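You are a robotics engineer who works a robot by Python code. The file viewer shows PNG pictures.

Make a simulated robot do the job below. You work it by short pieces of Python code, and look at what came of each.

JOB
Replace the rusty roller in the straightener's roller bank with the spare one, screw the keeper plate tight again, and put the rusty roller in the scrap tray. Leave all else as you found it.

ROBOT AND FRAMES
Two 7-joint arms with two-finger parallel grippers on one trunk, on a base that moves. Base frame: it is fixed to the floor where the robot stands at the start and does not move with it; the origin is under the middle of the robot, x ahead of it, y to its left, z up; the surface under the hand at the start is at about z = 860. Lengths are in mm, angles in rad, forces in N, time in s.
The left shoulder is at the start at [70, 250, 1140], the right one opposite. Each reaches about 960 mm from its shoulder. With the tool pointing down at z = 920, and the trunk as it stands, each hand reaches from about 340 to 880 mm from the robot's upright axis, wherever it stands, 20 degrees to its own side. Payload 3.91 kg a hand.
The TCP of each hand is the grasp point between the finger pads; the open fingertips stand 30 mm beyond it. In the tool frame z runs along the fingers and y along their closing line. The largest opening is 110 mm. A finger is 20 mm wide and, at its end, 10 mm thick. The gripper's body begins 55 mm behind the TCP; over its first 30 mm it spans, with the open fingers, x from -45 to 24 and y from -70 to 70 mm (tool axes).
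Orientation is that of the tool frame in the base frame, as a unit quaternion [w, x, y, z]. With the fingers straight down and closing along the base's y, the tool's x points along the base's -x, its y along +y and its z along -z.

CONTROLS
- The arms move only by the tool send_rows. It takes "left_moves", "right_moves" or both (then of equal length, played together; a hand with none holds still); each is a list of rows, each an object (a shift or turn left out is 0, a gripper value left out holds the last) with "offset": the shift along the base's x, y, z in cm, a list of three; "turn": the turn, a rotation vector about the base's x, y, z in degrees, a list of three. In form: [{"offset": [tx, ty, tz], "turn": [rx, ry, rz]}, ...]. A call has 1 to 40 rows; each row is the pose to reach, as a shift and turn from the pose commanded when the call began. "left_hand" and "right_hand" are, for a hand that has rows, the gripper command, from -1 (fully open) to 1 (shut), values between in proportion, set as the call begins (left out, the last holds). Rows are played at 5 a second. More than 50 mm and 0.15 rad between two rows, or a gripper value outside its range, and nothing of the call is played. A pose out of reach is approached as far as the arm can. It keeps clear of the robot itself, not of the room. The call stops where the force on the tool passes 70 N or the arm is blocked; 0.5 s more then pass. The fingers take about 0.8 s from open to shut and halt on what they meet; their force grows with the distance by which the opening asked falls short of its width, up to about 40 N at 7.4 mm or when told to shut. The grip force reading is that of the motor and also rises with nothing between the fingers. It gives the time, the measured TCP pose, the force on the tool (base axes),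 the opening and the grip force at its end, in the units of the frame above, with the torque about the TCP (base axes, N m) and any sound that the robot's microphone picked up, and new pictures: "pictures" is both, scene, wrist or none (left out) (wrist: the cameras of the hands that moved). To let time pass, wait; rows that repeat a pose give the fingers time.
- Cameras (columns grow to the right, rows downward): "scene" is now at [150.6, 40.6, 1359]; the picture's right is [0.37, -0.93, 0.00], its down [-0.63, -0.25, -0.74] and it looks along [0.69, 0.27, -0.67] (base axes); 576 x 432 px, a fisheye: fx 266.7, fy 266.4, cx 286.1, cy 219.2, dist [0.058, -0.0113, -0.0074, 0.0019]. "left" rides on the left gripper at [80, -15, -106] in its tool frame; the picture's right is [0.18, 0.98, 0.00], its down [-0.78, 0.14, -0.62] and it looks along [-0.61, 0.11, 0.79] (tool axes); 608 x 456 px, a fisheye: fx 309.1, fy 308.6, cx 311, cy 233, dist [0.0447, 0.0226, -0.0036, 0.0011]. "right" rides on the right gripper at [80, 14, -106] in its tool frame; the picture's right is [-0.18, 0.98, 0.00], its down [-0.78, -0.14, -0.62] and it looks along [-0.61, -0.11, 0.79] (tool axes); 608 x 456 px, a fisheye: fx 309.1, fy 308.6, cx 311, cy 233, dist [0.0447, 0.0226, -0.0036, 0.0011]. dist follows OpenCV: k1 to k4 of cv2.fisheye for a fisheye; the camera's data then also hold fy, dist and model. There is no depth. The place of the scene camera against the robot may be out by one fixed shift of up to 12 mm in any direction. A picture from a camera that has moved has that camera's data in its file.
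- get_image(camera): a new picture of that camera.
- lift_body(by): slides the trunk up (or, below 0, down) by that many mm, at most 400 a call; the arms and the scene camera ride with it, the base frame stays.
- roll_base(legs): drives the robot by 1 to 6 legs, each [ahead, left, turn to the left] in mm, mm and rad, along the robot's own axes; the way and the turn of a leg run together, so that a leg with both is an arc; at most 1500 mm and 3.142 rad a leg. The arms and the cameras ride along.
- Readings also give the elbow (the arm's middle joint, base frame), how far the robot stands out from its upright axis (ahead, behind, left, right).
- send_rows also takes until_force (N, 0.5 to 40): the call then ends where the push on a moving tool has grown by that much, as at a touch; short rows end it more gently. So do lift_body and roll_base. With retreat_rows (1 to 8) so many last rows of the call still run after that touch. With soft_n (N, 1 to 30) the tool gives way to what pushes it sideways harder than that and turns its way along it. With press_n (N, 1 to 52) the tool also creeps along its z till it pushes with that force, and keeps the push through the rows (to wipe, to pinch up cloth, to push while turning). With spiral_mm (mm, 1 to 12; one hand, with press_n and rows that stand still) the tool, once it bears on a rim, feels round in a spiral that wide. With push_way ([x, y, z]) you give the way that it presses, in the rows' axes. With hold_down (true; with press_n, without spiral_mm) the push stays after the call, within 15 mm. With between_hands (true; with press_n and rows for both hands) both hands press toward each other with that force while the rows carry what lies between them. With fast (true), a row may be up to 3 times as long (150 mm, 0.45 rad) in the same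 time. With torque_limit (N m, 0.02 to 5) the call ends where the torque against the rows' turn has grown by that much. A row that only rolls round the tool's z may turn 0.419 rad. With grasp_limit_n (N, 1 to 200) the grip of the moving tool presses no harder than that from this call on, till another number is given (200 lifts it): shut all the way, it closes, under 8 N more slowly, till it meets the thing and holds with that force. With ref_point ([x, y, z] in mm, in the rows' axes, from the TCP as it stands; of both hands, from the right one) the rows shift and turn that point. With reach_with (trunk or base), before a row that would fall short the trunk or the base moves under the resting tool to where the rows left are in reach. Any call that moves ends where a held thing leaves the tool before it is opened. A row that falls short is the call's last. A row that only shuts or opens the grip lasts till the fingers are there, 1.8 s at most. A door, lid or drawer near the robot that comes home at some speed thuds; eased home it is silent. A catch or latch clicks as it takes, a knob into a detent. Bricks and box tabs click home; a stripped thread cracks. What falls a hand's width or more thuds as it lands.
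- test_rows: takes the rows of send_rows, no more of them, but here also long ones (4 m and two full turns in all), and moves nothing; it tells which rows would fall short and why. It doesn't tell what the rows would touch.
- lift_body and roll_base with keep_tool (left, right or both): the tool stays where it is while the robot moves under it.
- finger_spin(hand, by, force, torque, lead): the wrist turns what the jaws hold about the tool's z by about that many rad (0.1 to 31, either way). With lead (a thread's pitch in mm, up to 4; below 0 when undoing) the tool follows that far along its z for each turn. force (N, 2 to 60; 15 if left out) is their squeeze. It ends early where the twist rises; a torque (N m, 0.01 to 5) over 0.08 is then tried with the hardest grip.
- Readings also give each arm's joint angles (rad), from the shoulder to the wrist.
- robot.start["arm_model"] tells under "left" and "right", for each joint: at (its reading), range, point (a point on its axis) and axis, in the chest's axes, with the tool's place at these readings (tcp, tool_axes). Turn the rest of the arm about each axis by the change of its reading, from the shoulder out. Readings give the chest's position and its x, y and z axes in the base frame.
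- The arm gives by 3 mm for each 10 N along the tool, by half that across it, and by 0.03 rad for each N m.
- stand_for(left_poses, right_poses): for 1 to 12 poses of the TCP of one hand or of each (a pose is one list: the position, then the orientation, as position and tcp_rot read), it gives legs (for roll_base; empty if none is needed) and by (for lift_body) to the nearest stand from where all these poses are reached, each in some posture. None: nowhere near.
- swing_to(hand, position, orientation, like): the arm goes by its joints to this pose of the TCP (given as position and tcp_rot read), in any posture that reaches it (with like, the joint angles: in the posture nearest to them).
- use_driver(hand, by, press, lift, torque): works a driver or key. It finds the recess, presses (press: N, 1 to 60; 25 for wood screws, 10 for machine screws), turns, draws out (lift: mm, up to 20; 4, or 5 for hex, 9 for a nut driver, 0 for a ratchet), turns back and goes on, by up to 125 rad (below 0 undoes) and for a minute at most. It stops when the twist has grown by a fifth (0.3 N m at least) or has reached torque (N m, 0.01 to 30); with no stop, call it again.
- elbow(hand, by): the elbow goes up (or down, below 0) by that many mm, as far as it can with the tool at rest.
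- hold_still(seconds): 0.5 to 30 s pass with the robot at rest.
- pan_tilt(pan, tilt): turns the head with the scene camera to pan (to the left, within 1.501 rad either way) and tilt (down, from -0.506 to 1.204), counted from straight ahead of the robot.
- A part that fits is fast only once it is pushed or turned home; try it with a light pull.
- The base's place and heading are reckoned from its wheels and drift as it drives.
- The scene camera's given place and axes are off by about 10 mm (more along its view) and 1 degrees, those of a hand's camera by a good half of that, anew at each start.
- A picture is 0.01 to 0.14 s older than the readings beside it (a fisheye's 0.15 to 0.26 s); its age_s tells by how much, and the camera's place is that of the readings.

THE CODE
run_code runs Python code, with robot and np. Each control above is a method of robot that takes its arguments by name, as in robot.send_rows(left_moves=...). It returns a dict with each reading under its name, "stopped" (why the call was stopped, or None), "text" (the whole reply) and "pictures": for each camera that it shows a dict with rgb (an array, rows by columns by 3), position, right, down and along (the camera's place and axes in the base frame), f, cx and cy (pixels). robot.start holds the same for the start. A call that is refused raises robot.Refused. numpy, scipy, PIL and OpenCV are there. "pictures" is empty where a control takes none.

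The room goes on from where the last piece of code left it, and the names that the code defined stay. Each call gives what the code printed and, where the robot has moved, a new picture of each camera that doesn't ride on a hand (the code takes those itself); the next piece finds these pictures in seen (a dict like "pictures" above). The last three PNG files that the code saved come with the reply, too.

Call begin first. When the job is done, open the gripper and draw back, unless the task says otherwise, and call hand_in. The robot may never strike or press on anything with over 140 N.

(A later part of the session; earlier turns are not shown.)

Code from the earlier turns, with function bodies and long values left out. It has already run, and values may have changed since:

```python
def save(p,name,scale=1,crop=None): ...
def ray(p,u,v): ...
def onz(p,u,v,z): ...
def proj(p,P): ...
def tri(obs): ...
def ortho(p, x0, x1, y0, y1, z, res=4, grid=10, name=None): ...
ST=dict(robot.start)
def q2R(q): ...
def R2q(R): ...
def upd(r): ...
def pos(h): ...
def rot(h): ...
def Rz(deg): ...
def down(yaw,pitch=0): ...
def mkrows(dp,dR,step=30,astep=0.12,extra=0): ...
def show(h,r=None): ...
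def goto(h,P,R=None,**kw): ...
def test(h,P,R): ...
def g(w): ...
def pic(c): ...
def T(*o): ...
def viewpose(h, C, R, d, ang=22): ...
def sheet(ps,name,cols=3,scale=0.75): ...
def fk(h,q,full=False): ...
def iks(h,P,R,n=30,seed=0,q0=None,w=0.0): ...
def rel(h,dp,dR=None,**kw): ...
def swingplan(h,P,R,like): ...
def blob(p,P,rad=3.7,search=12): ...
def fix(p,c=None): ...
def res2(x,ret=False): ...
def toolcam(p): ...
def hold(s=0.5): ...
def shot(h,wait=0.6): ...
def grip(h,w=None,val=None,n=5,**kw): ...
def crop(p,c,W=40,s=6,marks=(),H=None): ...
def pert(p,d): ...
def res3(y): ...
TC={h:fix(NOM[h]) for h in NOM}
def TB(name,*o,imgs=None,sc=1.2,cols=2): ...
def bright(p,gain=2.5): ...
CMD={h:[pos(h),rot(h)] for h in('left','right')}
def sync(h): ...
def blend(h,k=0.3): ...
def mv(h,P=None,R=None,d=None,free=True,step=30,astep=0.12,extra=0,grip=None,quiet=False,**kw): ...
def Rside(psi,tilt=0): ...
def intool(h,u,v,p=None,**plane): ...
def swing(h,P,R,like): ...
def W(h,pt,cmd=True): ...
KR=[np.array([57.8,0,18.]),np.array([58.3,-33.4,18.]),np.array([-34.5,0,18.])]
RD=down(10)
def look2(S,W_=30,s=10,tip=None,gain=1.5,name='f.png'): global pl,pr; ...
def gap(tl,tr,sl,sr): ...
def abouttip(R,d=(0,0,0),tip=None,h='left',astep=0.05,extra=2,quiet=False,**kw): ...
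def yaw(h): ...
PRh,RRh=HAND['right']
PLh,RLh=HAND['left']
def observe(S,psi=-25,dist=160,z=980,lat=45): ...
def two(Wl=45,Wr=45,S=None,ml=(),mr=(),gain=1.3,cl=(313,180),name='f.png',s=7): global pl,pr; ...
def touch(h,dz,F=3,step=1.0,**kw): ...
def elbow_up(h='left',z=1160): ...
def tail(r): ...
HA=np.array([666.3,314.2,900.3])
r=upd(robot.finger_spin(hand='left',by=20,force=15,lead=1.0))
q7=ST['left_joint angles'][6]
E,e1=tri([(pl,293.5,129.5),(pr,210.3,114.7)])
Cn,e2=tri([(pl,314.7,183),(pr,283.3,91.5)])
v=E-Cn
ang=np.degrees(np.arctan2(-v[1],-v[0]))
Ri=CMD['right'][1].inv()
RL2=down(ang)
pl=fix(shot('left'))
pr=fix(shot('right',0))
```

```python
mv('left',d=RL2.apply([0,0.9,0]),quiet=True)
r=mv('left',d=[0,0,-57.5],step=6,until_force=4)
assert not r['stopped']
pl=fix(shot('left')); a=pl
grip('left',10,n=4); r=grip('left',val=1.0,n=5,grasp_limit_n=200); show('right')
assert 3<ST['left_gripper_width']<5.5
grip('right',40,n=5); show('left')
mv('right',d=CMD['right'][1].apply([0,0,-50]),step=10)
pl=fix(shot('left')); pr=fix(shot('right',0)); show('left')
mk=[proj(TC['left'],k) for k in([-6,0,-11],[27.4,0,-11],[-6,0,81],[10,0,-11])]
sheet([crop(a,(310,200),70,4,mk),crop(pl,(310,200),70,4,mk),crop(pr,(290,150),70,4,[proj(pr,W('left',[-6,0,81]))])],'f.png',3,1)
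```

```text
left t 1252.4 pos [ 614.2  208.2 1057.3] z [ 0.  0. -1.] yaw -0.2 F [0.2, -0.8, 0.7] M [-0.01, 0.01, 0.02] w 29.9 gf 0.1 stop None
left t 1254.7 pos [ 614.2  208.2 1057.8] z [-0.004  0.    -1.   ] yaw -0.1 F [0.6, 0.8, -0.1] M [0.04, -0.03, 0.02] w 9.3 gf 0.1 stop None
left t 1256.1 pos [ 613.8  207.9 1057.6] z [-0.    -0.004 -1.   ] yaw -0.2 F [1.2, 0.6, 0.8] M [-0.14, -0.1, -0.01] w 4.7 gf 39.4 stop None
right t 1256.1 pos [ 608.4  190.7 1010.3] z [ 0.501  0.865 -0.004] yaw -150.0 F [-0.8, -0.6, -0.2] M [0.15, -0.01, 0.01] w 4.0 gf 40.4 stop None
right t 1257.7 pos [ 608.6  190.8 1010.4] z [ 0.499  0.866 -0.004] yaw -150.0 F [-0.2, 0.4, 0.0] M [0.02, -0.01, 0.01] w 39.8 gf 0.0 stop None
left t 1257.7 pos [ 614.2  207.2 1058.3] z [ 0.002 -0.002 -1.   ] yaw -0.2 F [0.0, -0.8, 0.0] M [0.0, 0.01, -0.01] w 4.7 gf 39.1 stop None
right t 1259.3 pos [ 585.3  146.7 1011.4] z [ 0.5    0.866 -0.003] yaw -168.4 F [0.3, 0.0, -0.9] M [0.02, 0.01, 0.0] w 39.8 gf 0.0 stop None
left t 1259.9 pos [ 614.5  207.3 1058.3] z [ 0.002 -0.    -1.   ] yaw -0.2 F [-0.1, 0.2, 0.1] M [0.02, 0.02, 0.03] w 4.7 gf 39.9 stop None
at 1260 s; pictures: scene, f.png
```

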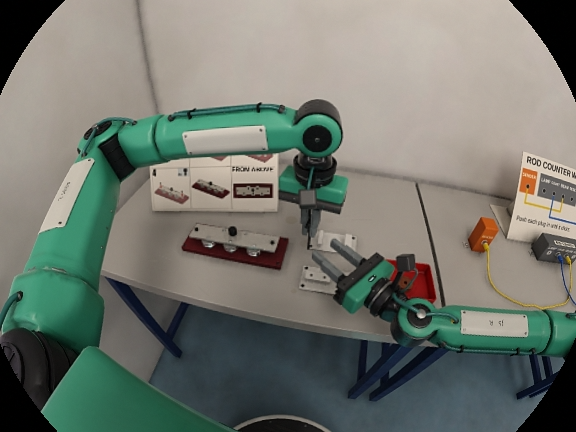

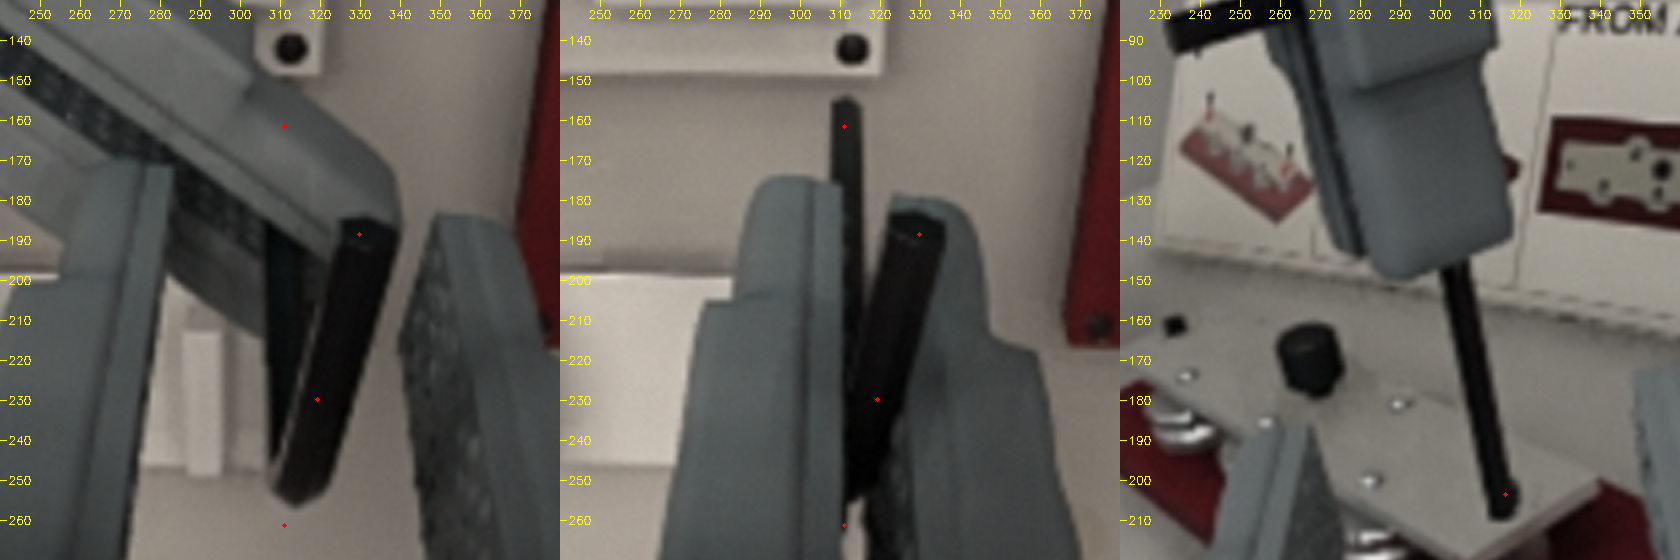

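```python
TIP=intool('left',311.5,156.3,z=82.7); print(TIP)
SA=np.array([666.3,314.2,906.8])
mv('left',SA+[0,0,60]-RD.apply(TIP),RD); elbow_up(z=1170)
mv('right',grip=g(110)); observe(SA,psi=-20,dist=100,z=975,lat=0)
mv('left',SA+[0,0,7]-RD.apply(TIP),RD,step=12,extra=2)
look2(SA)
```

```text
[-3.13817515 -0.17896167 82.7       ]
left t 1261.2 pos [ 663.6  317.5 1050.1] z [ 0.001 -0.006 -1.   ] yaw 10.0 F [-0.6, -0.3, -0.1] M [0.03, 0.04, 0.0] w 4.7 gf 39.9 stop None
elbow [449.1, 618.4, 1205.4] [1.691, 0.86, -1.543, 1.861, 1.681, -1.658, 1.185]
right t 1261.9 pos [ 585.7  148.4 1009.4] z [0.499 0.866 0.001] yaw 30.0 F [-1.0, 0.3, 0.3] M [0.03, 0.01, 0.0] w 109.7 gf 0.1 stop None
right t 1263.2 pos [632.5 220.8 974.7] z [ 0.34   0.94  -0.001] yaw -144.9 F [-1.4, -0.4, 0.0] M [0.01, 0.01, -0.03] w 109.7 gf 0.0 stop None
left t 1264.7 pos [662.7 313.2 997.7] z [ 0.    -0.004 -1.   ] yaw 9.9 F [-0.2, -0.1, -0.5] M [0.0, 0.02, 0.02] w 4.7 gf 40.4 stop None
at 1265 s; pictures: scene, f.png
```

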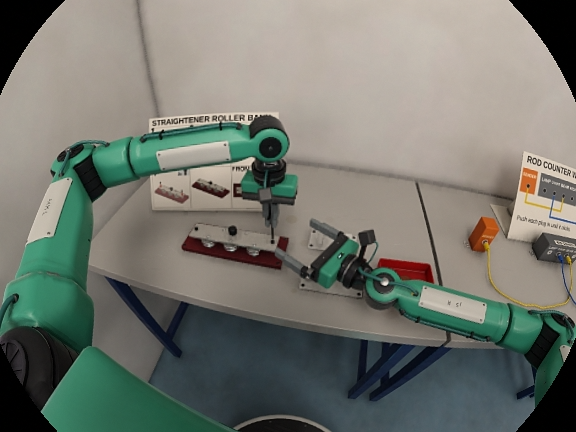

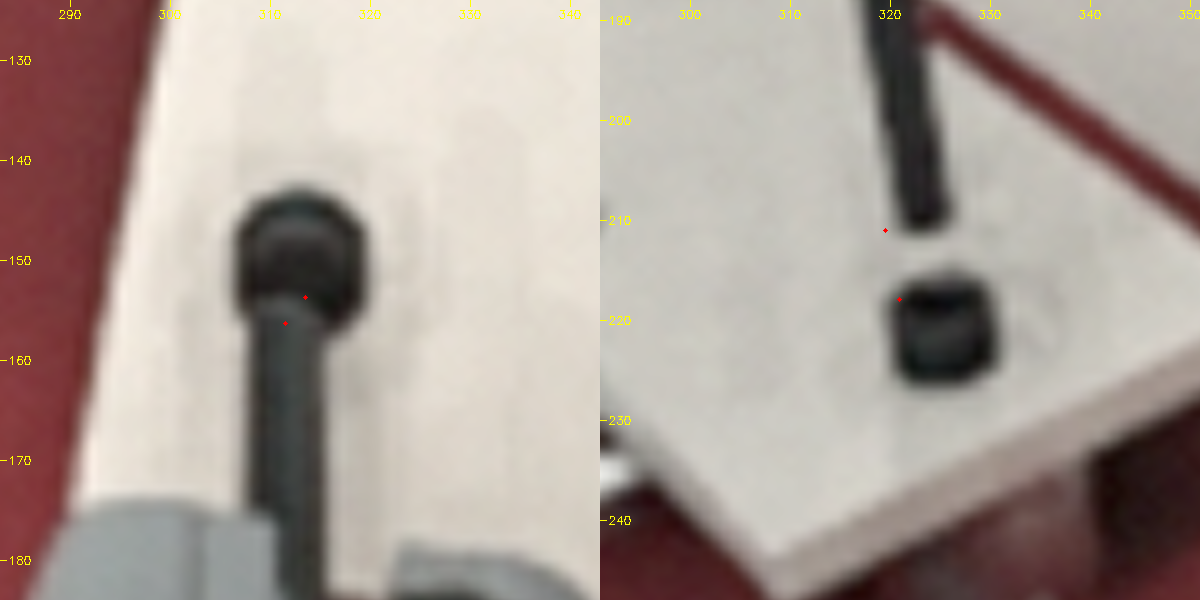

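```python
d=gap((311.6,156.5),(323.3,209.7),(313,151.5),(325.1,217.8))
mv('left',d=[d[0],d[1],d[2]+4.5],extra=2)
r=upd(robot.use_driver(hand='left',by=14,press=10,lift=5,torque=0.3)); tail(r); sync('left'); show('left',r); print(ST['left_joint angles'],ST['left_elbow'])
look2(SA,50,6)
```

```text
tip [667.6 312.8 914.2] [array([-0.9,  2.7]), array([-1.8,  1.4])] target [667.8 313.8 905. ] [array([-1. ,  2.9]), array([-1.9,  1.5])] diff [ 0.27  1.   -9.21]
left t 1266.0 pos [663.4 313.7 992. ] z [ 0.    -0.004 -1.   ] yaw 9.9 F [0.4, 0.1, 0.1] M [0.0, 0.01, -0.02] w 4.7 gf 40.1 stop None
>> turned: 1.309 | stopped: the twist has grown
left t 1287.5 pos [667.6 314.7 984.7] z [-0.017  0.057 -0.998] yaw -86.2 F [-0.4, -0.6, 0.4] M [0.0, 0.02, 0.01] w 4.7 gf 40.0 stop the twist has grown
[1.536, 0.827, -1.513, 1.848, 1.538, -1.665, -0.48] [457.1, 607.4, 1164.8]
at 1288 s; pictures: scene, f.png
```

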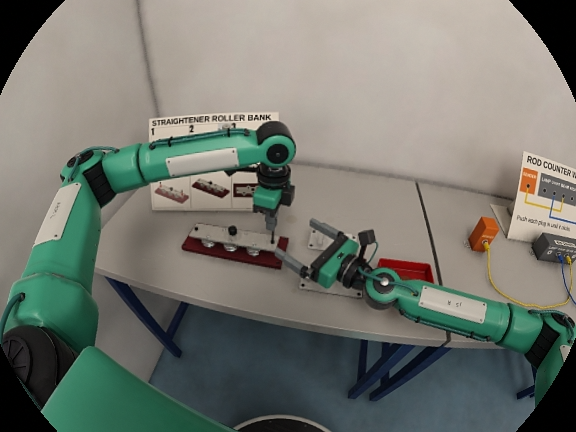

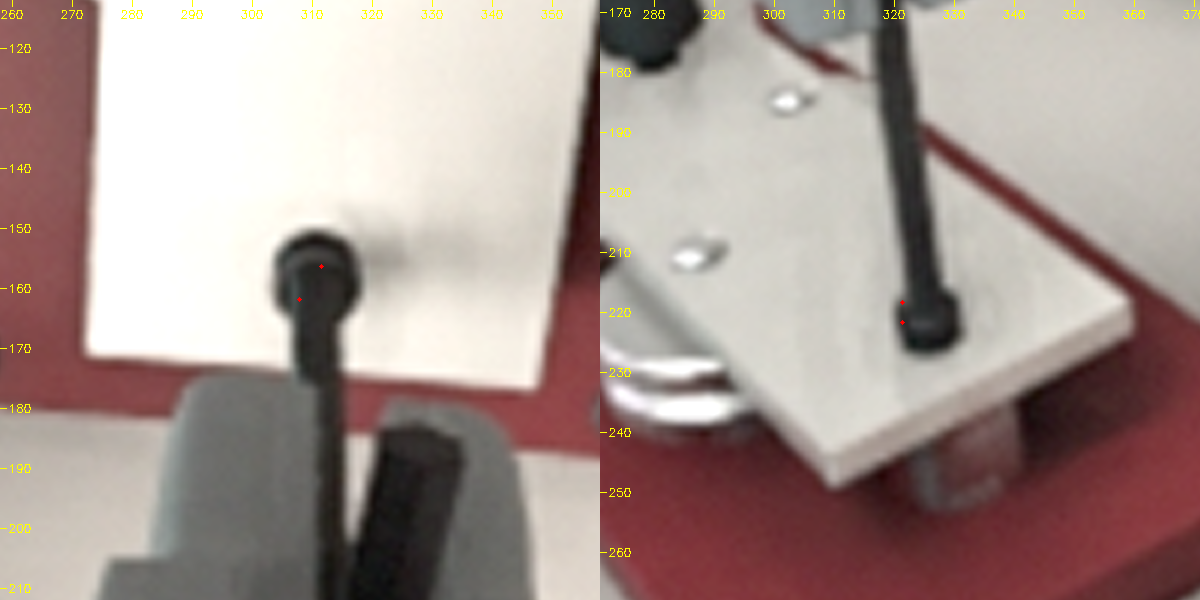

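```python
TIP=np.array([-4.0,-0.2,82.7])
abouttip(down(yaw('left')),extra=4)
def press_to(F=6):
    for k in range(6):
        if ST['left_ft_force'][2]>F-1.5: break
        mv('left',d=[0,0,-0.8],extra=3,free=False,quiet=True)
def tighten(step,n,lim):
    out=[]
    for k in range(n):
        F=np.array(ST['left_ft_force']); lat=np.clip(F[:2]*0.06,-0.3,0.3); dz=np.clip((F[2]-7)*0.12,-0.4,0.4)
        abouttip(Rz(-step)*CMD['left'][1],d=[lat[0],lat[1],dz],extra=4,quiet=True)
        x=rot('left').apply([-1,0,0]); 
        print('yaw %.1f'%np.degrees(np.arctan2(x[1],x[0])),'Mz',ST['left_moment'][2],'F',ST['left_ft_force'],'z',pos('left')[2],'w',ST['left_gripper_width'],'q7',ST['left_joint angles'][6])
        if ST['left_moment'][2]>lim or ST['left_gripper_width']>6.5 or ST['left_joint angles'][6]<-2.75: break
press_to(); show('left')
tighten(5,22,0.45)
look2(SA,50,6)
```

```text
left t 1289.4 pos [666.6 318.3 985.3] z [ 0.004 -0.001 -1.   ] yaw -86.1 F [-0.8, -0.2, -0.4] M [-0.11, 0.1, 0.0] w 4.7 gf 39.9 stop None
left t 1291.2 pos [666.8 318.4 985.2] z [ 0.003  0.    -1.   ] yaw -86.2 F [-2.7, -1.5, 5.9] M [-0.14, 0.17, -0.02] w 4.7 gf 40.0 stop None
yaw -90.8 Mz 0.14 F [-1.1, 0.9, 4.7] z 984.2 w 4.7 q7 -0.579
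yaw -95.7 Mz 0.17 F [-0.4, -0.5, 4.7] z 984.2 w 4.7 q7 -0.665
yaw -100.6 Mz 0.21 F [-1.2, -0.5, 4.5] z 984.5 w 4.7 q7 -0.754
yaw -105.4 Mz 0.23 F [-2.1, 1.6, 6.4] z 984.5 w 4.8 q7 -0.838
yaw -110.5 Mz 0.17 F [-0.2, 0.0, 5.0] z 984.5 w 4.8 q7 -0.93
yaw -115.6 Mz 0.24 F [-0.5, -1.0, 4.2] z 985.0 w 4.8 q7 -1.018
yaw -120.7 Mz 0.24 F [-0.6, -0.2, 7.1] z 985.0 w 4.8 q7 -1.105
yaw -125.6 Mz 0.24 F [2.1, 0.3, 6.5] z 985.0 w 4.8 q7 -1.19
yaw -130.3 Mz 0.29 F [-0.6, -1.0, 6.4] z 985.2 w 4.8 q7 -1.278
yaw -135.3 Mz 0.27 F [-0.2, -1.1, 7.0] z 985.2 w 4.8 q7 -1.368
yaw -140.5 Mz 0.29 F [2.1, 0.2, 7.2] z 984.1 w 4.7 q7 -1.449
yaw -145.4 Mz 0.32 F [2.1, 0.1, 7.0] z 984.1 w 4.7 q7 -1.538
yaw -150.3 Mz 0.43 F [0.4, 0.7, 6.9] z 983.2 w 4.3 q7 -1.625
yaw -155.0 Mz 0.44 F [0.8, 0.3, 6.6] z 983.2 w 4.4 q7 -1.705
yaw -160.2 Mz 0.39 F [1.2, 0.6, 7.1] z 983.2 w 4.3 q7 -1.794
yaw -165.1 Mz 0.52 F [0.6, -0.4, 6.4] z 983.5 w 4.3 q7 -1.88
at 1313 s; pictures: scene, f.png
```

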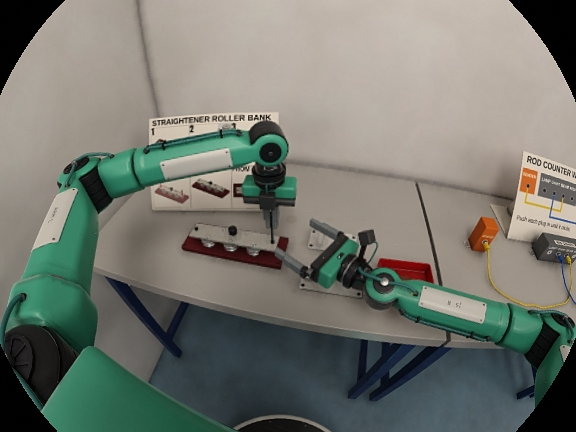

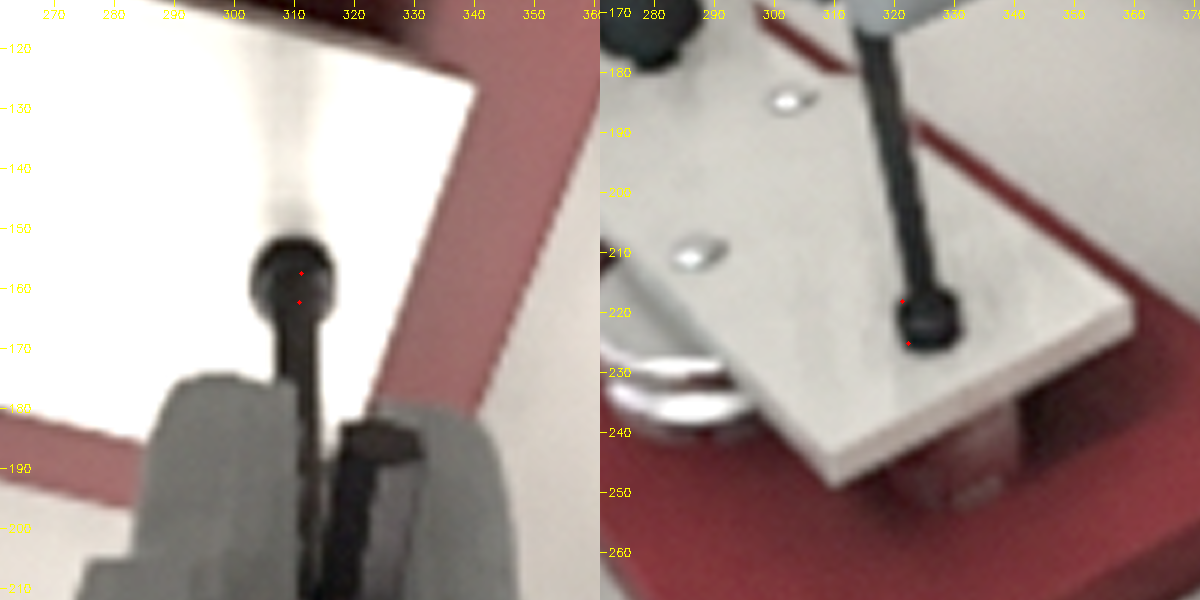

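```python
_upd=upd
def upd(r):
    _upd(r)
    for s in r['text'].split('\n'):
        if any(w in s.lower() for w in('sound','crack','click','thud','heard')): print('SOUND:',s)
    return r
tighten(3.5,14,0.72)
look2(SA,50,6)
```

```text
yaw -168.7 Mz 0.45 F [3.3, 0.2, 7.2] z 983.5 w 4.3 q7 -1.943
yaw -172.2 Mz 0.39 F [1.2, -0.2, 7.2] z 983.5 w 4.4 q7 -2.005
yaw -175.4 Mz 0.47 F [1.2, 0.3, 6.6] z 984.7 w 4.4 q7 -2.059
yaw -179.1 Mz 0.46 F [0.8, -0.8, 8.2] z 984.6 w 5.0 q7 -2.126
yaw 177.5 Mz 0.48 F [1.4, 0.6, 6.2] z 984.8 w 5.0 q7 -2.183
yaw 174.2 Mz 0.57 F [1.9, -1.0, 5.3] z 984.8 w 5.1 q7 -2.243
yaw 170.6 Mz 0.55 F [-1.2, -1.7, 6.6] z 984.8 w 5.2 q7 -2.307
yaw 167.0 Mz 0.57 F [-0.1, -0.4, 6.5] z 984.8 w 5.2 q7 -2.37
yaw 163.6 Mz 0.58 F [0.9, 0.0, 5.6] z 984.7 w 5.8 q7 -2.429
yaw 160.3 Mz 0.54 F [-2.1, -1.3, 8.2] z 984.3 w 6.3 q7 -2.489
yaw 156.6 Mz 0.55 F [-2.2, 0.1, 6.5] z 984.7 w 7.0 q7 -2.548
at 1328 s; pictures: scene, f.png
```

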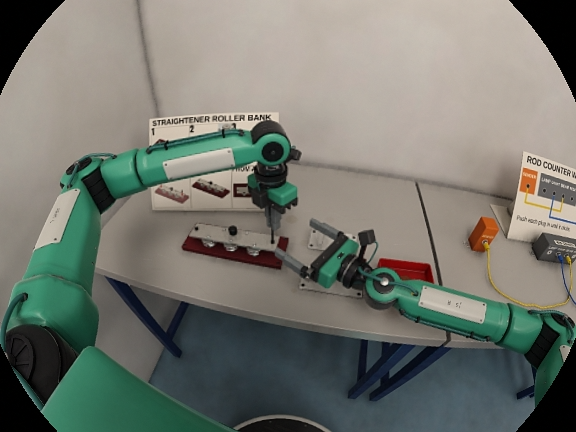

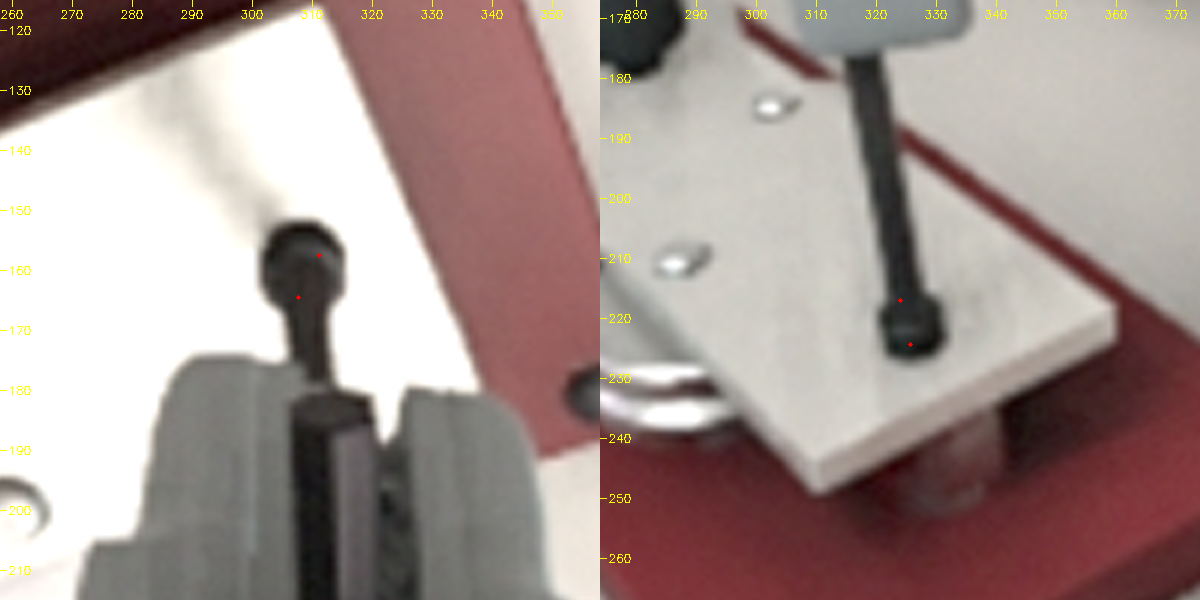

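```python
def ease():
    for k in range(12):
        F=np.array(ST['left_ft_force']); lat=np.clip(F[:2]*0.06,-0.3,0.3)
        abouttip(Rz(2.5)*CMD['left'][1],d=[lat[0],lat[1],0.15],extra=4,quiet=True)
        print('Mz',ST['left_moment'][2],'F',ST['left_ft_force'],'w',ST['left_gripper_width'],'yaw %.1f'%yaw('left'))
        if ST['left_moment'][2]<0.05: break
ease(); YA=yaw('left')
r=mv('left',d=[0,0,10],step=1.5,free=False,extra=1)
mv('left',d=[0,0,50])
mv('left',R=Rz(110)*CMD['left'][1],astep=0.14); mv('left',R=RD,astep=0.14); print(ST['left_joint angles'])
pl=fix(shot('left')); pr=fix(shot('right',0))
sheet([crop(pl,(310,190),60,5,[proj(TC['left'],TIP)]),crop(pr,proj(pr,W('left',[0,0,50])),60,5,[proj(pr,W('left',TIP))])],'f.png',2,1)
```

```text
Mz 0.54 F [-1.9, -0.8, 6.5] w 6.0 yaw 157.8
Mz 0.51 F [-3.8, 0.1, 6.6] w 5.0 yaw 160.3
Mz 0.32 F [-0.6, -0.1, 6.1] w 5.0 yaw 162.8
Mz 0.19 F [0.7, 0.2, 7.2] w 4.3 yaw 165.3
Mz 0.08 F [-0.7, 0.7, 6.7] w 4.2 yaw 167.8
Mz 0.03 F [-0.6, -0.6, 6.8] w 4.2 yaw 170.3
left t 1336.1 pos [671.8 313.5 984.5] z [-0.007 -0.007 -1.   ] yaw 170.7 F [-3.7, 0.9, -18.9] M [-0.01, 0.08, 0.06] w 4.2 gf 40.0 stop None
left t 1337.1 pos [ 671.9  315.3 1042.3] z [-0.001 -0.008 -1.   ] yaw 170.5 F [0.4, 0.7, 0.1] M [0.01, 0.01, -0.01] w 4.2 gf 40.1 stop None
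left t 1340.4 pos [ 671.5  313.1 1040.9] z [ 0.003  0.003 -1.   ] yaw -79.5 F [-0.5, 0.2, -1.4] M [-0.02, -0.01, -0.01] w 4.2 gf 39.7 stop None
left t 1343.2 pos [ 671.6  312.9 1040.5] z [-0.002 -0.    -1.   ] yaw 10.0 F [-0.5, -0.6, 0.0] M [-0.01, -0.04, -0.01] w 4.2 gf 40.1 stop None
[1.482, 0.822, -1.29, 1.836, 1.566, -1.794, 1.185]
at 1344 s; pictures: scene, f.png
```

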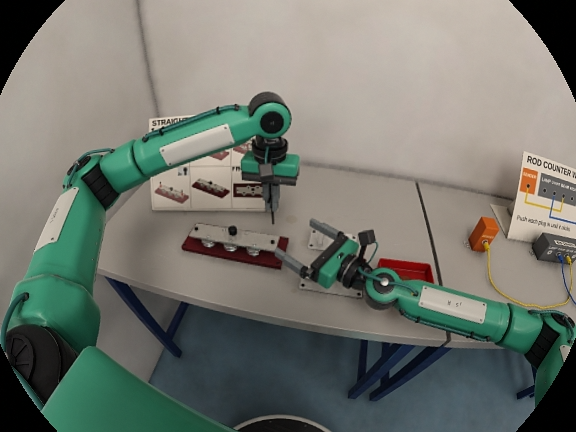

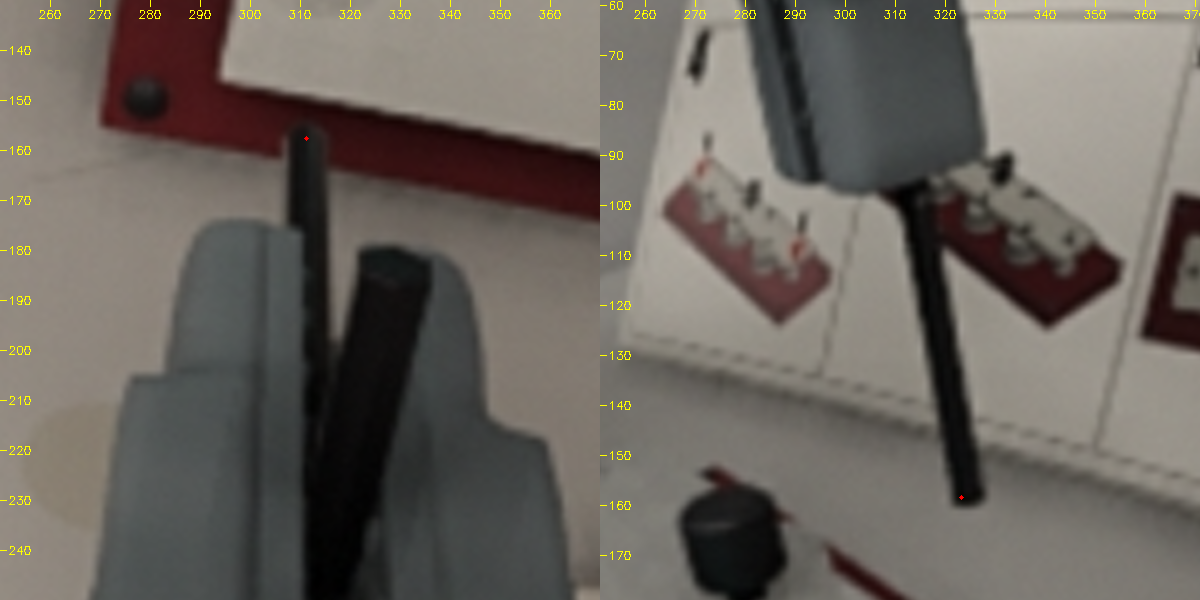

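```python
TIP=np.array([-4.0,-0.2,83.5]); SB=np.array([632.8,527.8,906.8])
mv('left',SB+[0,0,60]-RD.apply(TIP),RD); elbow_up(z=1170)
mv('right',d=[0,0,25]); observe(SB,psi=-20,dist=108,z=1000,lat=0)
mv('left',SB+[0,0,7]-RD.apply(TIP),RD,step=12,extra=2)
look2(SB)
```

```text
left t 1345.9 pos [ 627.5  529.  1051. ] z [-0.002 -0.    -1.   ] yaw 10.0 F [-0.4, -0.1, -1.4] M [0.01, -0.04, 0.0] w 4.2 gf 40.0 stop None
elbow [312.4, 704.4, 1158.3] [1.417, 1.265, -1.196, 1.836, 1.583, -1.803, 0.742]
right t 1346.6 pos [632.3 222.1 998.2] z [ 0.343  0.939 -0.002] yaw -100.0 F [-0.8, 0.3, -1.6] M [-0.01, 0.06, -0.02] w 109.7 gf 0.0 stop None
right t 1348.6 pos [595.8 425.  997.8] z [ 0.344  0.939 -0.001] yaw -145.1 F [-0.7, 0.2, 0.2] M [-0.02, -0.02, 0.03] w 109.7 gf 0.0 stop None
left t 1350.1 pos [629.8 528.  995.9] z [-0.002 -0.002 -1.   ] yaw 10.0 F [-0.4, 0.4, 0.5] M [-0.02, 0.04, 0.03] w 4.2 gf 40.1 stop None
at 1351 s; pictures: scene, f.png
```

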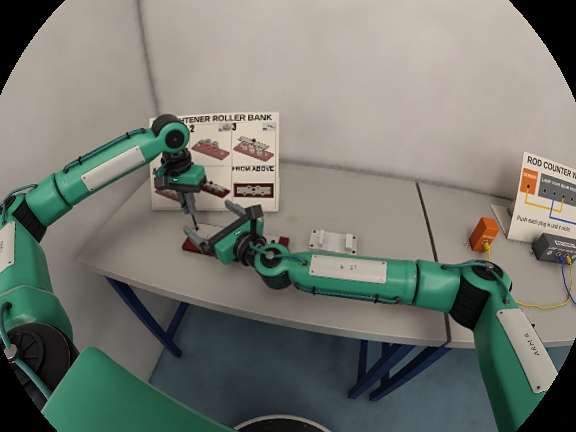

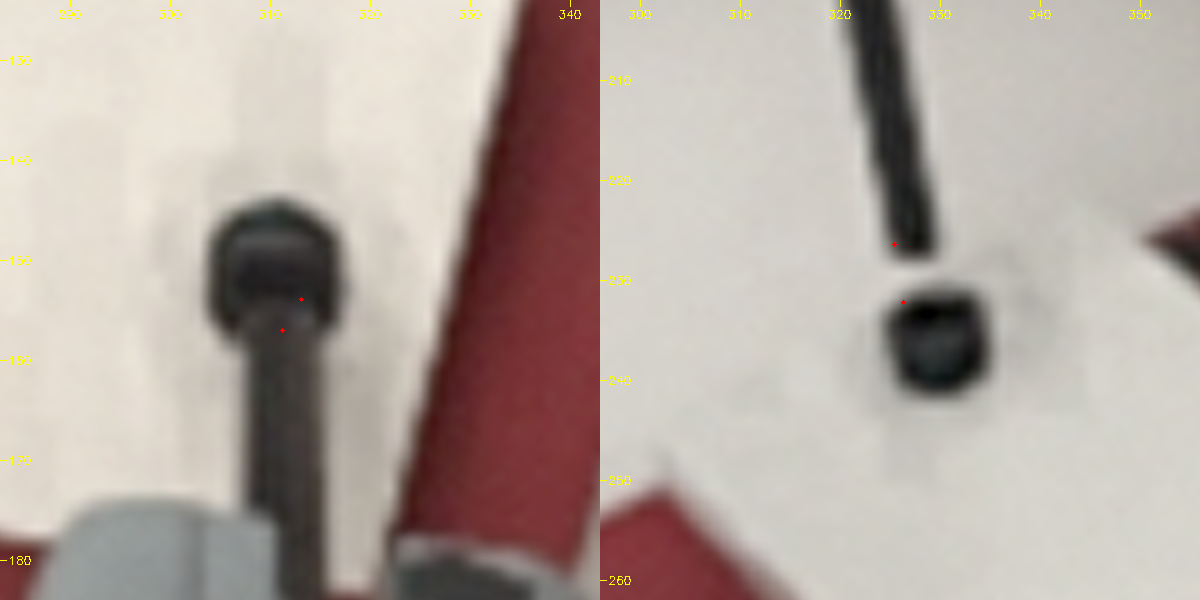

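```python
d=gap((311.4,156.8),(327.3,226.5),(310.6,152.7),(329.5,233.5))
mv('left',d=[d[0],d[1],d[2]+4.5],extra=2)
r=upd(robot.use_driver(hand='left',by=14,press=10,lift=5,torque=0.3)); tail(r); sync('left'); show('left',r); print(ST['left_joint angles'],ST['left_elbow'])
look2(SB,50,6)
```

```text
tip [633.5 526.6 913.2] [array([-0.4,  1.3]), array([-0.8,  0.7])] target [634.3 526.3 904.9] [array([-0.4,  1.3]), array([-0.7,  0.6])] diff [ 0.74 -0.27 -8.24]
left t 1351.4 pos [629.5 527.1 992.4] z [-0.002 -0.002 -1.   ] yaw 10.0 F [0.1, -0.4, 0.0] M [-0.03, -0.04, 0.0] w 4.2 gf 39.5 stop None
>> turned: 0.576 | stopped: the twist has grown
left t 1369.2 pos [633.1 528.6 985.6] z [-0.015  0.05  -0.999] yaw -53.8 F [-1.2, 0.8, 1.1] M [0.08, 0.09, 0.01] w 4.2 gf 39.9 stop the twist has grown
[1.278, 1.248, -1.201, 1.847, 1.47, -1.724, -0.361] [313.8, 700.9, 1137.3]
at 1370 s; pictures: scene, f.png
```

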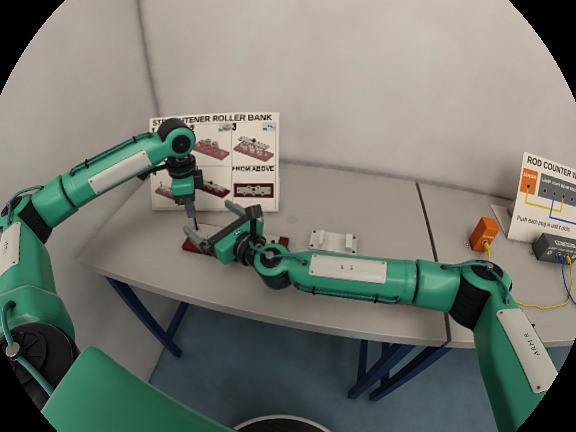

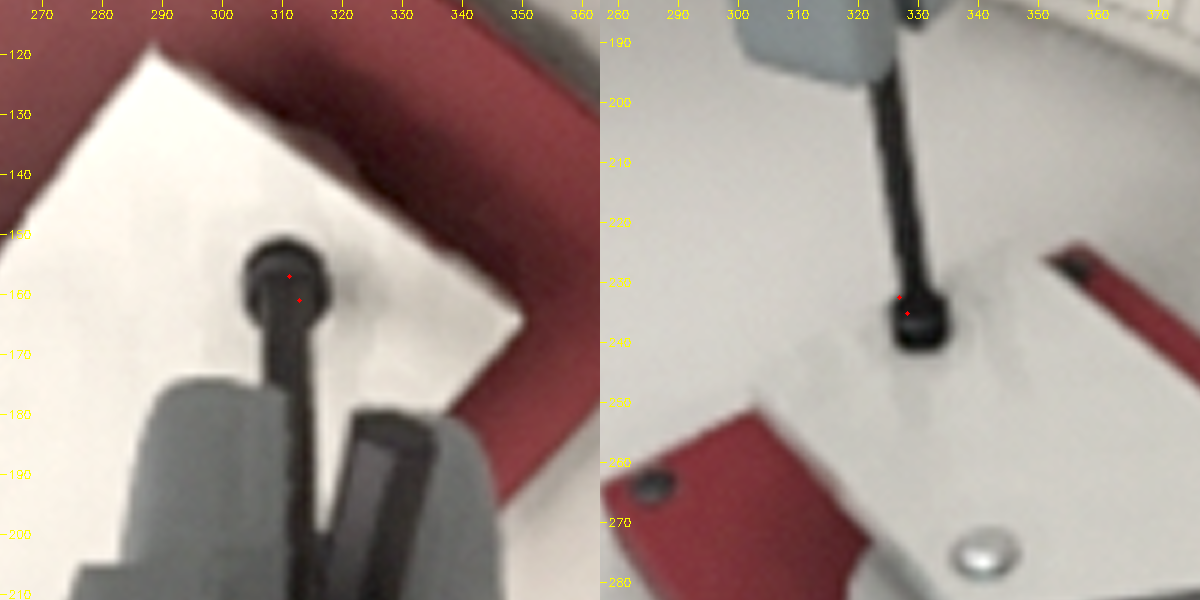

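```python
abouttip(down(yaw('left')),extra=4)
press_to(); show('left')
def tighten(step,n,lim,wmax=5.8):
    for k in range(n):
        F=np.array(ST['left_ft_force']); lat=np.clip(F[:2]*0.06,-0.3,0.3); dz=np.clip((F[2]-7)*0.12,-0.4,0.4)
        abouttip(Rz(-step)*CMD['left'][1],d=[lat[0],lat[1],dz],extra=4,quiet=True)
        x=rot('left').apply([-1,0,0]); 
        print('yaw %.1f'%np.degrees(np.arctan2(x[1],x[0])),'Mz',ST['left_moment'][2],'F',ST['left_ft_force'],'z',pos('left')[2],'w',ST['left_gripper_width'],'q7',ST['left_joint angles'][6])
        if ST['left_moment'][2]>lim or ST['left_gripper_width']>wmax or ST['left_joint angles'][6]<-2.75: break
tighten(5,30,0.7)
look2(SB,50,6)
```

```text
left t 1371.2 pos [629.8 531.8 984.3] z [ 0.008  0.003 -1.   ] yaw -53.9 F [0.9, -0.4, 0.3] M [-0.01, -0.04, 0.02] w 4.2 gf 40.1 stop None
left t 1373.1 pos [630.  532.3 984.3] z [ 0.003 -0.004 -1.   ] yaw -53.9 F [0.1, -2.2, 4.8] M [-0.11, 0.0, -0.01] w 4.2 gf 40.3 stop None
yaw -58.7 Mz 0.03 F [-1.1, 0.3, 3.8] z 984.5 w 4.2 q7 -0.469
yaw -63.6 Mz 0.09 F [1.2, 0.9, 5.5] z 984.5 w 4.2 q7 -0.553
yaw -68.5 Mz 0.1 F [-0.1, 0.4, 5.7] z 984.5 w 4.2 q7 -0.646
yaw -73.6 Mz 0.15 F [-0.7, 0.5, 5.1] z 985.5 w 4.2 q7 -0.733
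yaw -78.6 Mz 0.09 F [-0.1, -0.4, 6.6] z 985.5 w 4.2 q7 -0.826
yaw -83.5 Mz 0.14 F [1.1, -1.1, 5.1] z 985.2 w 4.2 q7 -0.913
yaw -88.4 Mz 0.12 F [1.2, -1.2, 4.8] z 985.1 w 4.2 q7 -0.997
yaw -93.4 Mz 0.15 F [-1.7, -0.2, 7.9] z 984.7 w 4.2 q7 -1.082
yaw -98.3 Mz 0.15 F [0.5, 0.8, 9.7] z 984.7 w 4.2 q7 -1.171
yaw -103.4 Mz 0.12 F [-1.1, 0.1, 7.5] z 984.8 w 4.2 q7 -1.26
yaw -108.5 Mz 0.13 F [-1.3, -0.1, 6.4] z 984.8 w 4.2 q7 -1.349
yaw -113.3 Mz 0.2 F [-1.4, -0.7, 7.8] z 984.9 w 4.3 q7 -1.435
yaw -118.4 Mz 0.26 F [1.1, -2.1, 6.2] z 984.9 w 4.3 q7 -1.525
yaw -123.5 Mz 0.24 F [1.1, -1.4, 6.2] z 984.9 w 4.3 q7 -1.611
yaw -128.6 Mz 0.25 F [0.9, -2.1, 7.6] z 984.7 w 4.3 q7 -1.698
yaw -133.2 Mz 0.2 F [0.2, 0.2, 8.0] z 984.7 w 4.3 q7 -1.78
yaw -138.2 Mz 0.22 F [0.0, 0.2, 4.5] z 985.2 w 4.3 q7 -1.862
yaw -143.3 Mz 0.27 F [1.9, -0.7, 7.2] z 985.2 w 4.3 q7 -1.955
yaw -147.8 Mz 0.36 F [-0.1, 0.3, 7.3] z 985.2 w 4.4 q7 -2.037
yaw -153.0 Mz 0.28 F [-0.4, -0.6, 7.2] z 985.7 w 4.4 q7 -2.126
yaw -158.2 Mz 0.28 F [-0.2, 0.0, 7.0] z 985.7 w 4.4 q7 -2.213
yaw -163.2 Mz 0.34 F [0.6, -0.5, 8.4] z 984.9 w 4.4 q7 -2.297
yaw -168.1 Mz 0.33 F [0.4, 0.6, 8.4] z 984.9 w 4.4 q7 -2.384
yaw -172.9 Mz 0.36 F [1.5, 0.7, 5.5] z 985.7 w 4.7 q7 -2.466
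yaw -177.9 Mz 0.43 F [1.1, 0.5, 5.6] z 985.7 w 4.7 q7 -2.553
yaw 177.3 Mz 0.37 F [1.1, 0.4, 6.9] z 985.2 w 4.7 q7 -2.635
yaw 172.2 Mz 0.4 F [0.7, -0.3, 6.7] z 985.2 w 4.8 q7 -2.726
yaw 167.0 Mz 0.43 F [1.0, -0.9, 7.9] z 985.1 w 4.7 q7 -2.815
at 1410 s; pictures: scene, f.png
```

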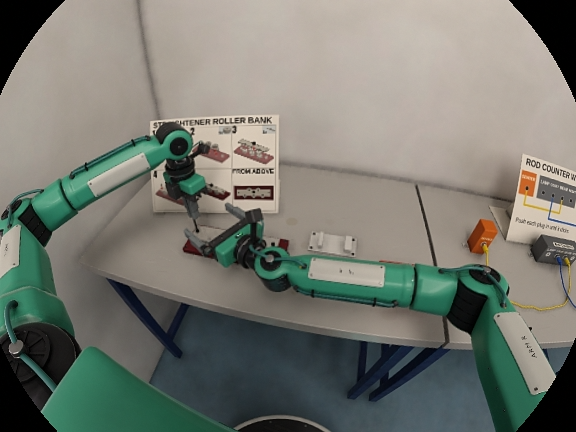

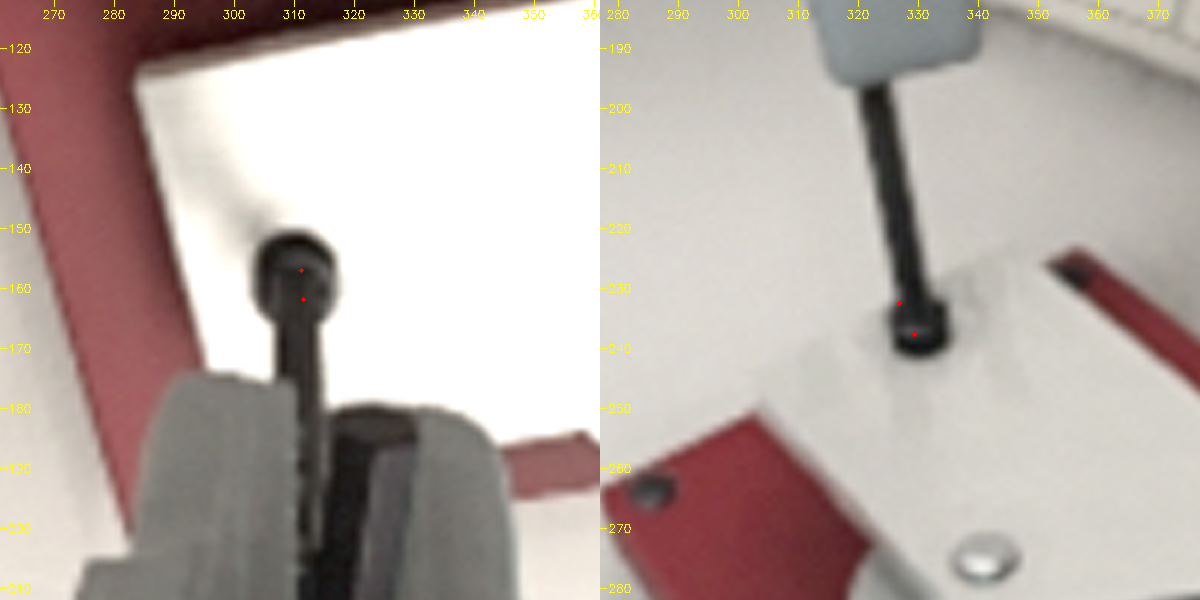

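```python
def drawout():
    z0=pos('left')[2]; sgn=1
    for k in range(24):
        F=np.array(ST['left_ft_force']); lat=np.clip(F[:2]*0.1,-0.4,0.4)
        if F[2]<-5:
            # bound: wiggle a little about the axis instead of pulling harder
            a=1.5 if ST['left_moment'][2]>-0.04 else -1.5
            abouttip(Rz(a)*CMD['left'][1],d=[lat[0],lat[1],0],extra=3,quiet=True)
        else: mv('left',d=[lat[0],lat[1],1.2],extra=3,free=False,quiet=True)
        print('z %.1f'%(pos('left')[2]-z0),ST['left_ft_force'],ST['left_moment'][2],'yaw %.1f'%yaw('left'))
        if pos('left')[2]-z0>6.5 and ST['left_ft_force'][2]>-2: return True
    return False
ease()
abouttip(Rz(2.5)*CMD['left'][1],extra=3)
ok=drawout(); print(ok)
```

```text
Mz 0.16 F [-1.6, -1.3, 7.6] w 4.5 yaw 168.7
Mz -0.01 F [-0.2, -0.3, 7.7] w 4.5 yaw 171.2
left t 1413.5 pos [638.6 527.2 984.9] z [-0.008  0.002 -1.   ] yaw 173.5 F [-0.5, 1.0, 5.4] M [-0.02, 0.11, -0.02] w 4.5 gf 40.1 stop None
z 0.0 [-2.8, 0.0, 2.4] -0.01 yaw 173.7
z 0.1 [0.6, 1.0, 1.6] 0.03 yaw 173.7
z 0.5 [-1.4, 1.8, -1.0] 0.03 yaw 173.7
z 2.8 [1.9, 1.1, 0.7] -0.01 yaw 173.7
z 3.8 [-1.6, -0.6, 0.2] 0.01 yaw 173.7
z 3.7 [-0.4, -0.1, -0.3] 0.01 yaw 173.7
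z 4.8 [0.4, -0.1, -0.4] 0.01 yaw 173.7
z 6.8 [-1.1, -0.5, 0.3] 0.01 yaw 173.7
True
at 1421 s; pictures: scene
```

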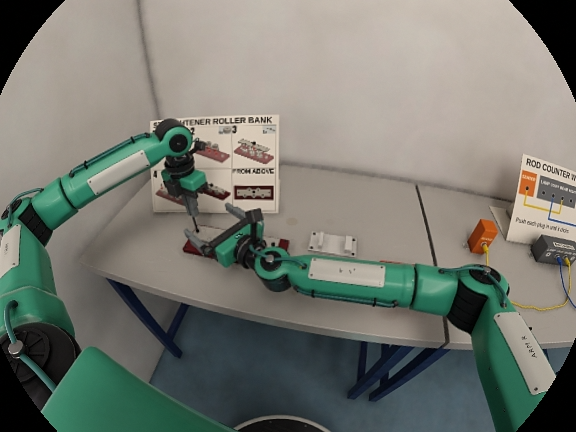

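```python
mv('left',d=[0,0,2],quiet=True)
abouttip(Rz(91)*CMD['left'][1],astep=0.13,extra=0); abouttip(Rz(90.5)*CMD['left'][1],astep=0.13)
look2(SB)
```

```text
left t 1424.6 pos [633.8 533.  993.4] z [ 0.003 -0.006 -1.   ] yaw -95.4 F [-0.1, 0.4, 0.5] M [-0.02, 0.0, -0.01] w 4.5 gf 39.5 stop None
left t 1427.6 pos [629.8 528.4 993.6] z [-0.002  0.    -1.   ] yaw -5.0 F [0.7, -0.6, -0.8] M [0.0, 0.0, 0.01] w 4.5 gf 39.5 stop None
at 1428 s; pictures: scene, f.png
```

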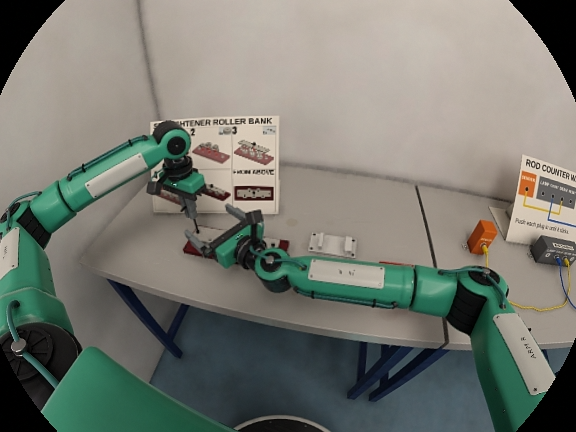

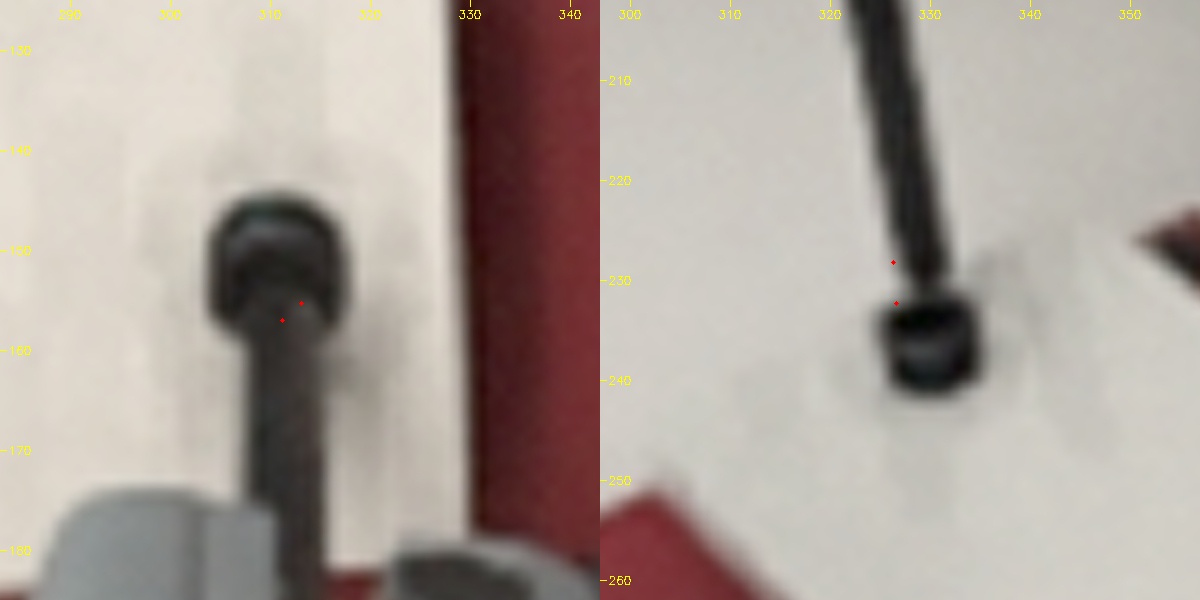

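```python
d=gap((311.4,156.8),(329.4,229.2),(310.8,153.2),(329.7,234.3))
mv('left',d=[d[0],d[1],d[2]+2.5],extra=2)
def setin(zseat=986.8):
    for k in range(14):
        F=np.array(ST['left_ft_force']); lat=np.clip(F[:2]*0.1,-0.3,0.3)*(np.linalg.norm(F[:2])>1.2)
        mv('left',d=[lat[0],lat[1],-1],extra=3,free=False,quiet=True)
        print('z',pos('left')[2],ST['left_ft_force'],ST['left_moment'][2])
        if ST['left_ft_force'][2]>5: break
    return pos('left')[2]<zseat
ok=setin(); print(ok)
if ok: tighten(4,22,0.7)
look2(SB,50,6)
```

```text
tip [634.4 526.8 909.2] [array([-0. ,  2.1]), array([-1.1,  1. ])] target [633.9 526.4 904. ] [array([-0. ,  1.7]), array([-0.9,  0.8])] diff [-0.52 -0.42 -5.24]
left t 1428.9 pos [628.2 526.8 991.7] z [ 0.  0. -1.] yaw -5.2 F [-0.2, -0.1, -0.5] M [0.0, 0.01, 0.0] w 4.5 gf 40.0 stop None
z 989.1 [0.1, 0.7, -0.2] -0.02
z 987.2 [-0.4, -1.1, -0.4] 0.02
z 986.9 [0.2, -1.0, 0.1] -0.01
z 986.1 [-0.3, -0.4, -0.1] 0.02
z 986.1 [0.0, -0.1, -0.6] 0.01
z 984.9 [-1.3, 0.3, 0.6] 0.01
z 984.9 [-1.9, 0.9, 3.0] 0.01
z 984.8 [-1.8, 1.6, 5.1] 0.01
True
yaw -9.1 Mz 0.02 F [-1.0, -0.2, 4.9] z 984.3 w 4.5 q7 0.401
yaw -12.5 Mz 0.35 F [-1.2, -2.0, 5.4] z 984.9 w 4.5 q7 0.339
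yaw -16.2 Mz 0.36 F [2.6, -0.7, 5.0] z 984.8 w 4.5 q7 0.276
yaw -19.9 Mz 0.52 F [0.1, -1.8, 5.4] z 984.4 w 4.9 q7 0.209
yaw -23.8 Mz 0.47 F [1.1, -0.6, 9.0] z 984.4 w 5.0 q7 0.141
yaw -27.8 Mz 0.54 F [0.1, 1.5, 7.6] z 984.4 w 5.5 q7 0.073
yaw -31.7 Mz 0.54 F [-0.9, -0.9, 4.5] z 985.1 w 6.1 q7 0.002
at 1446 s; pictures: scene, f.png
```

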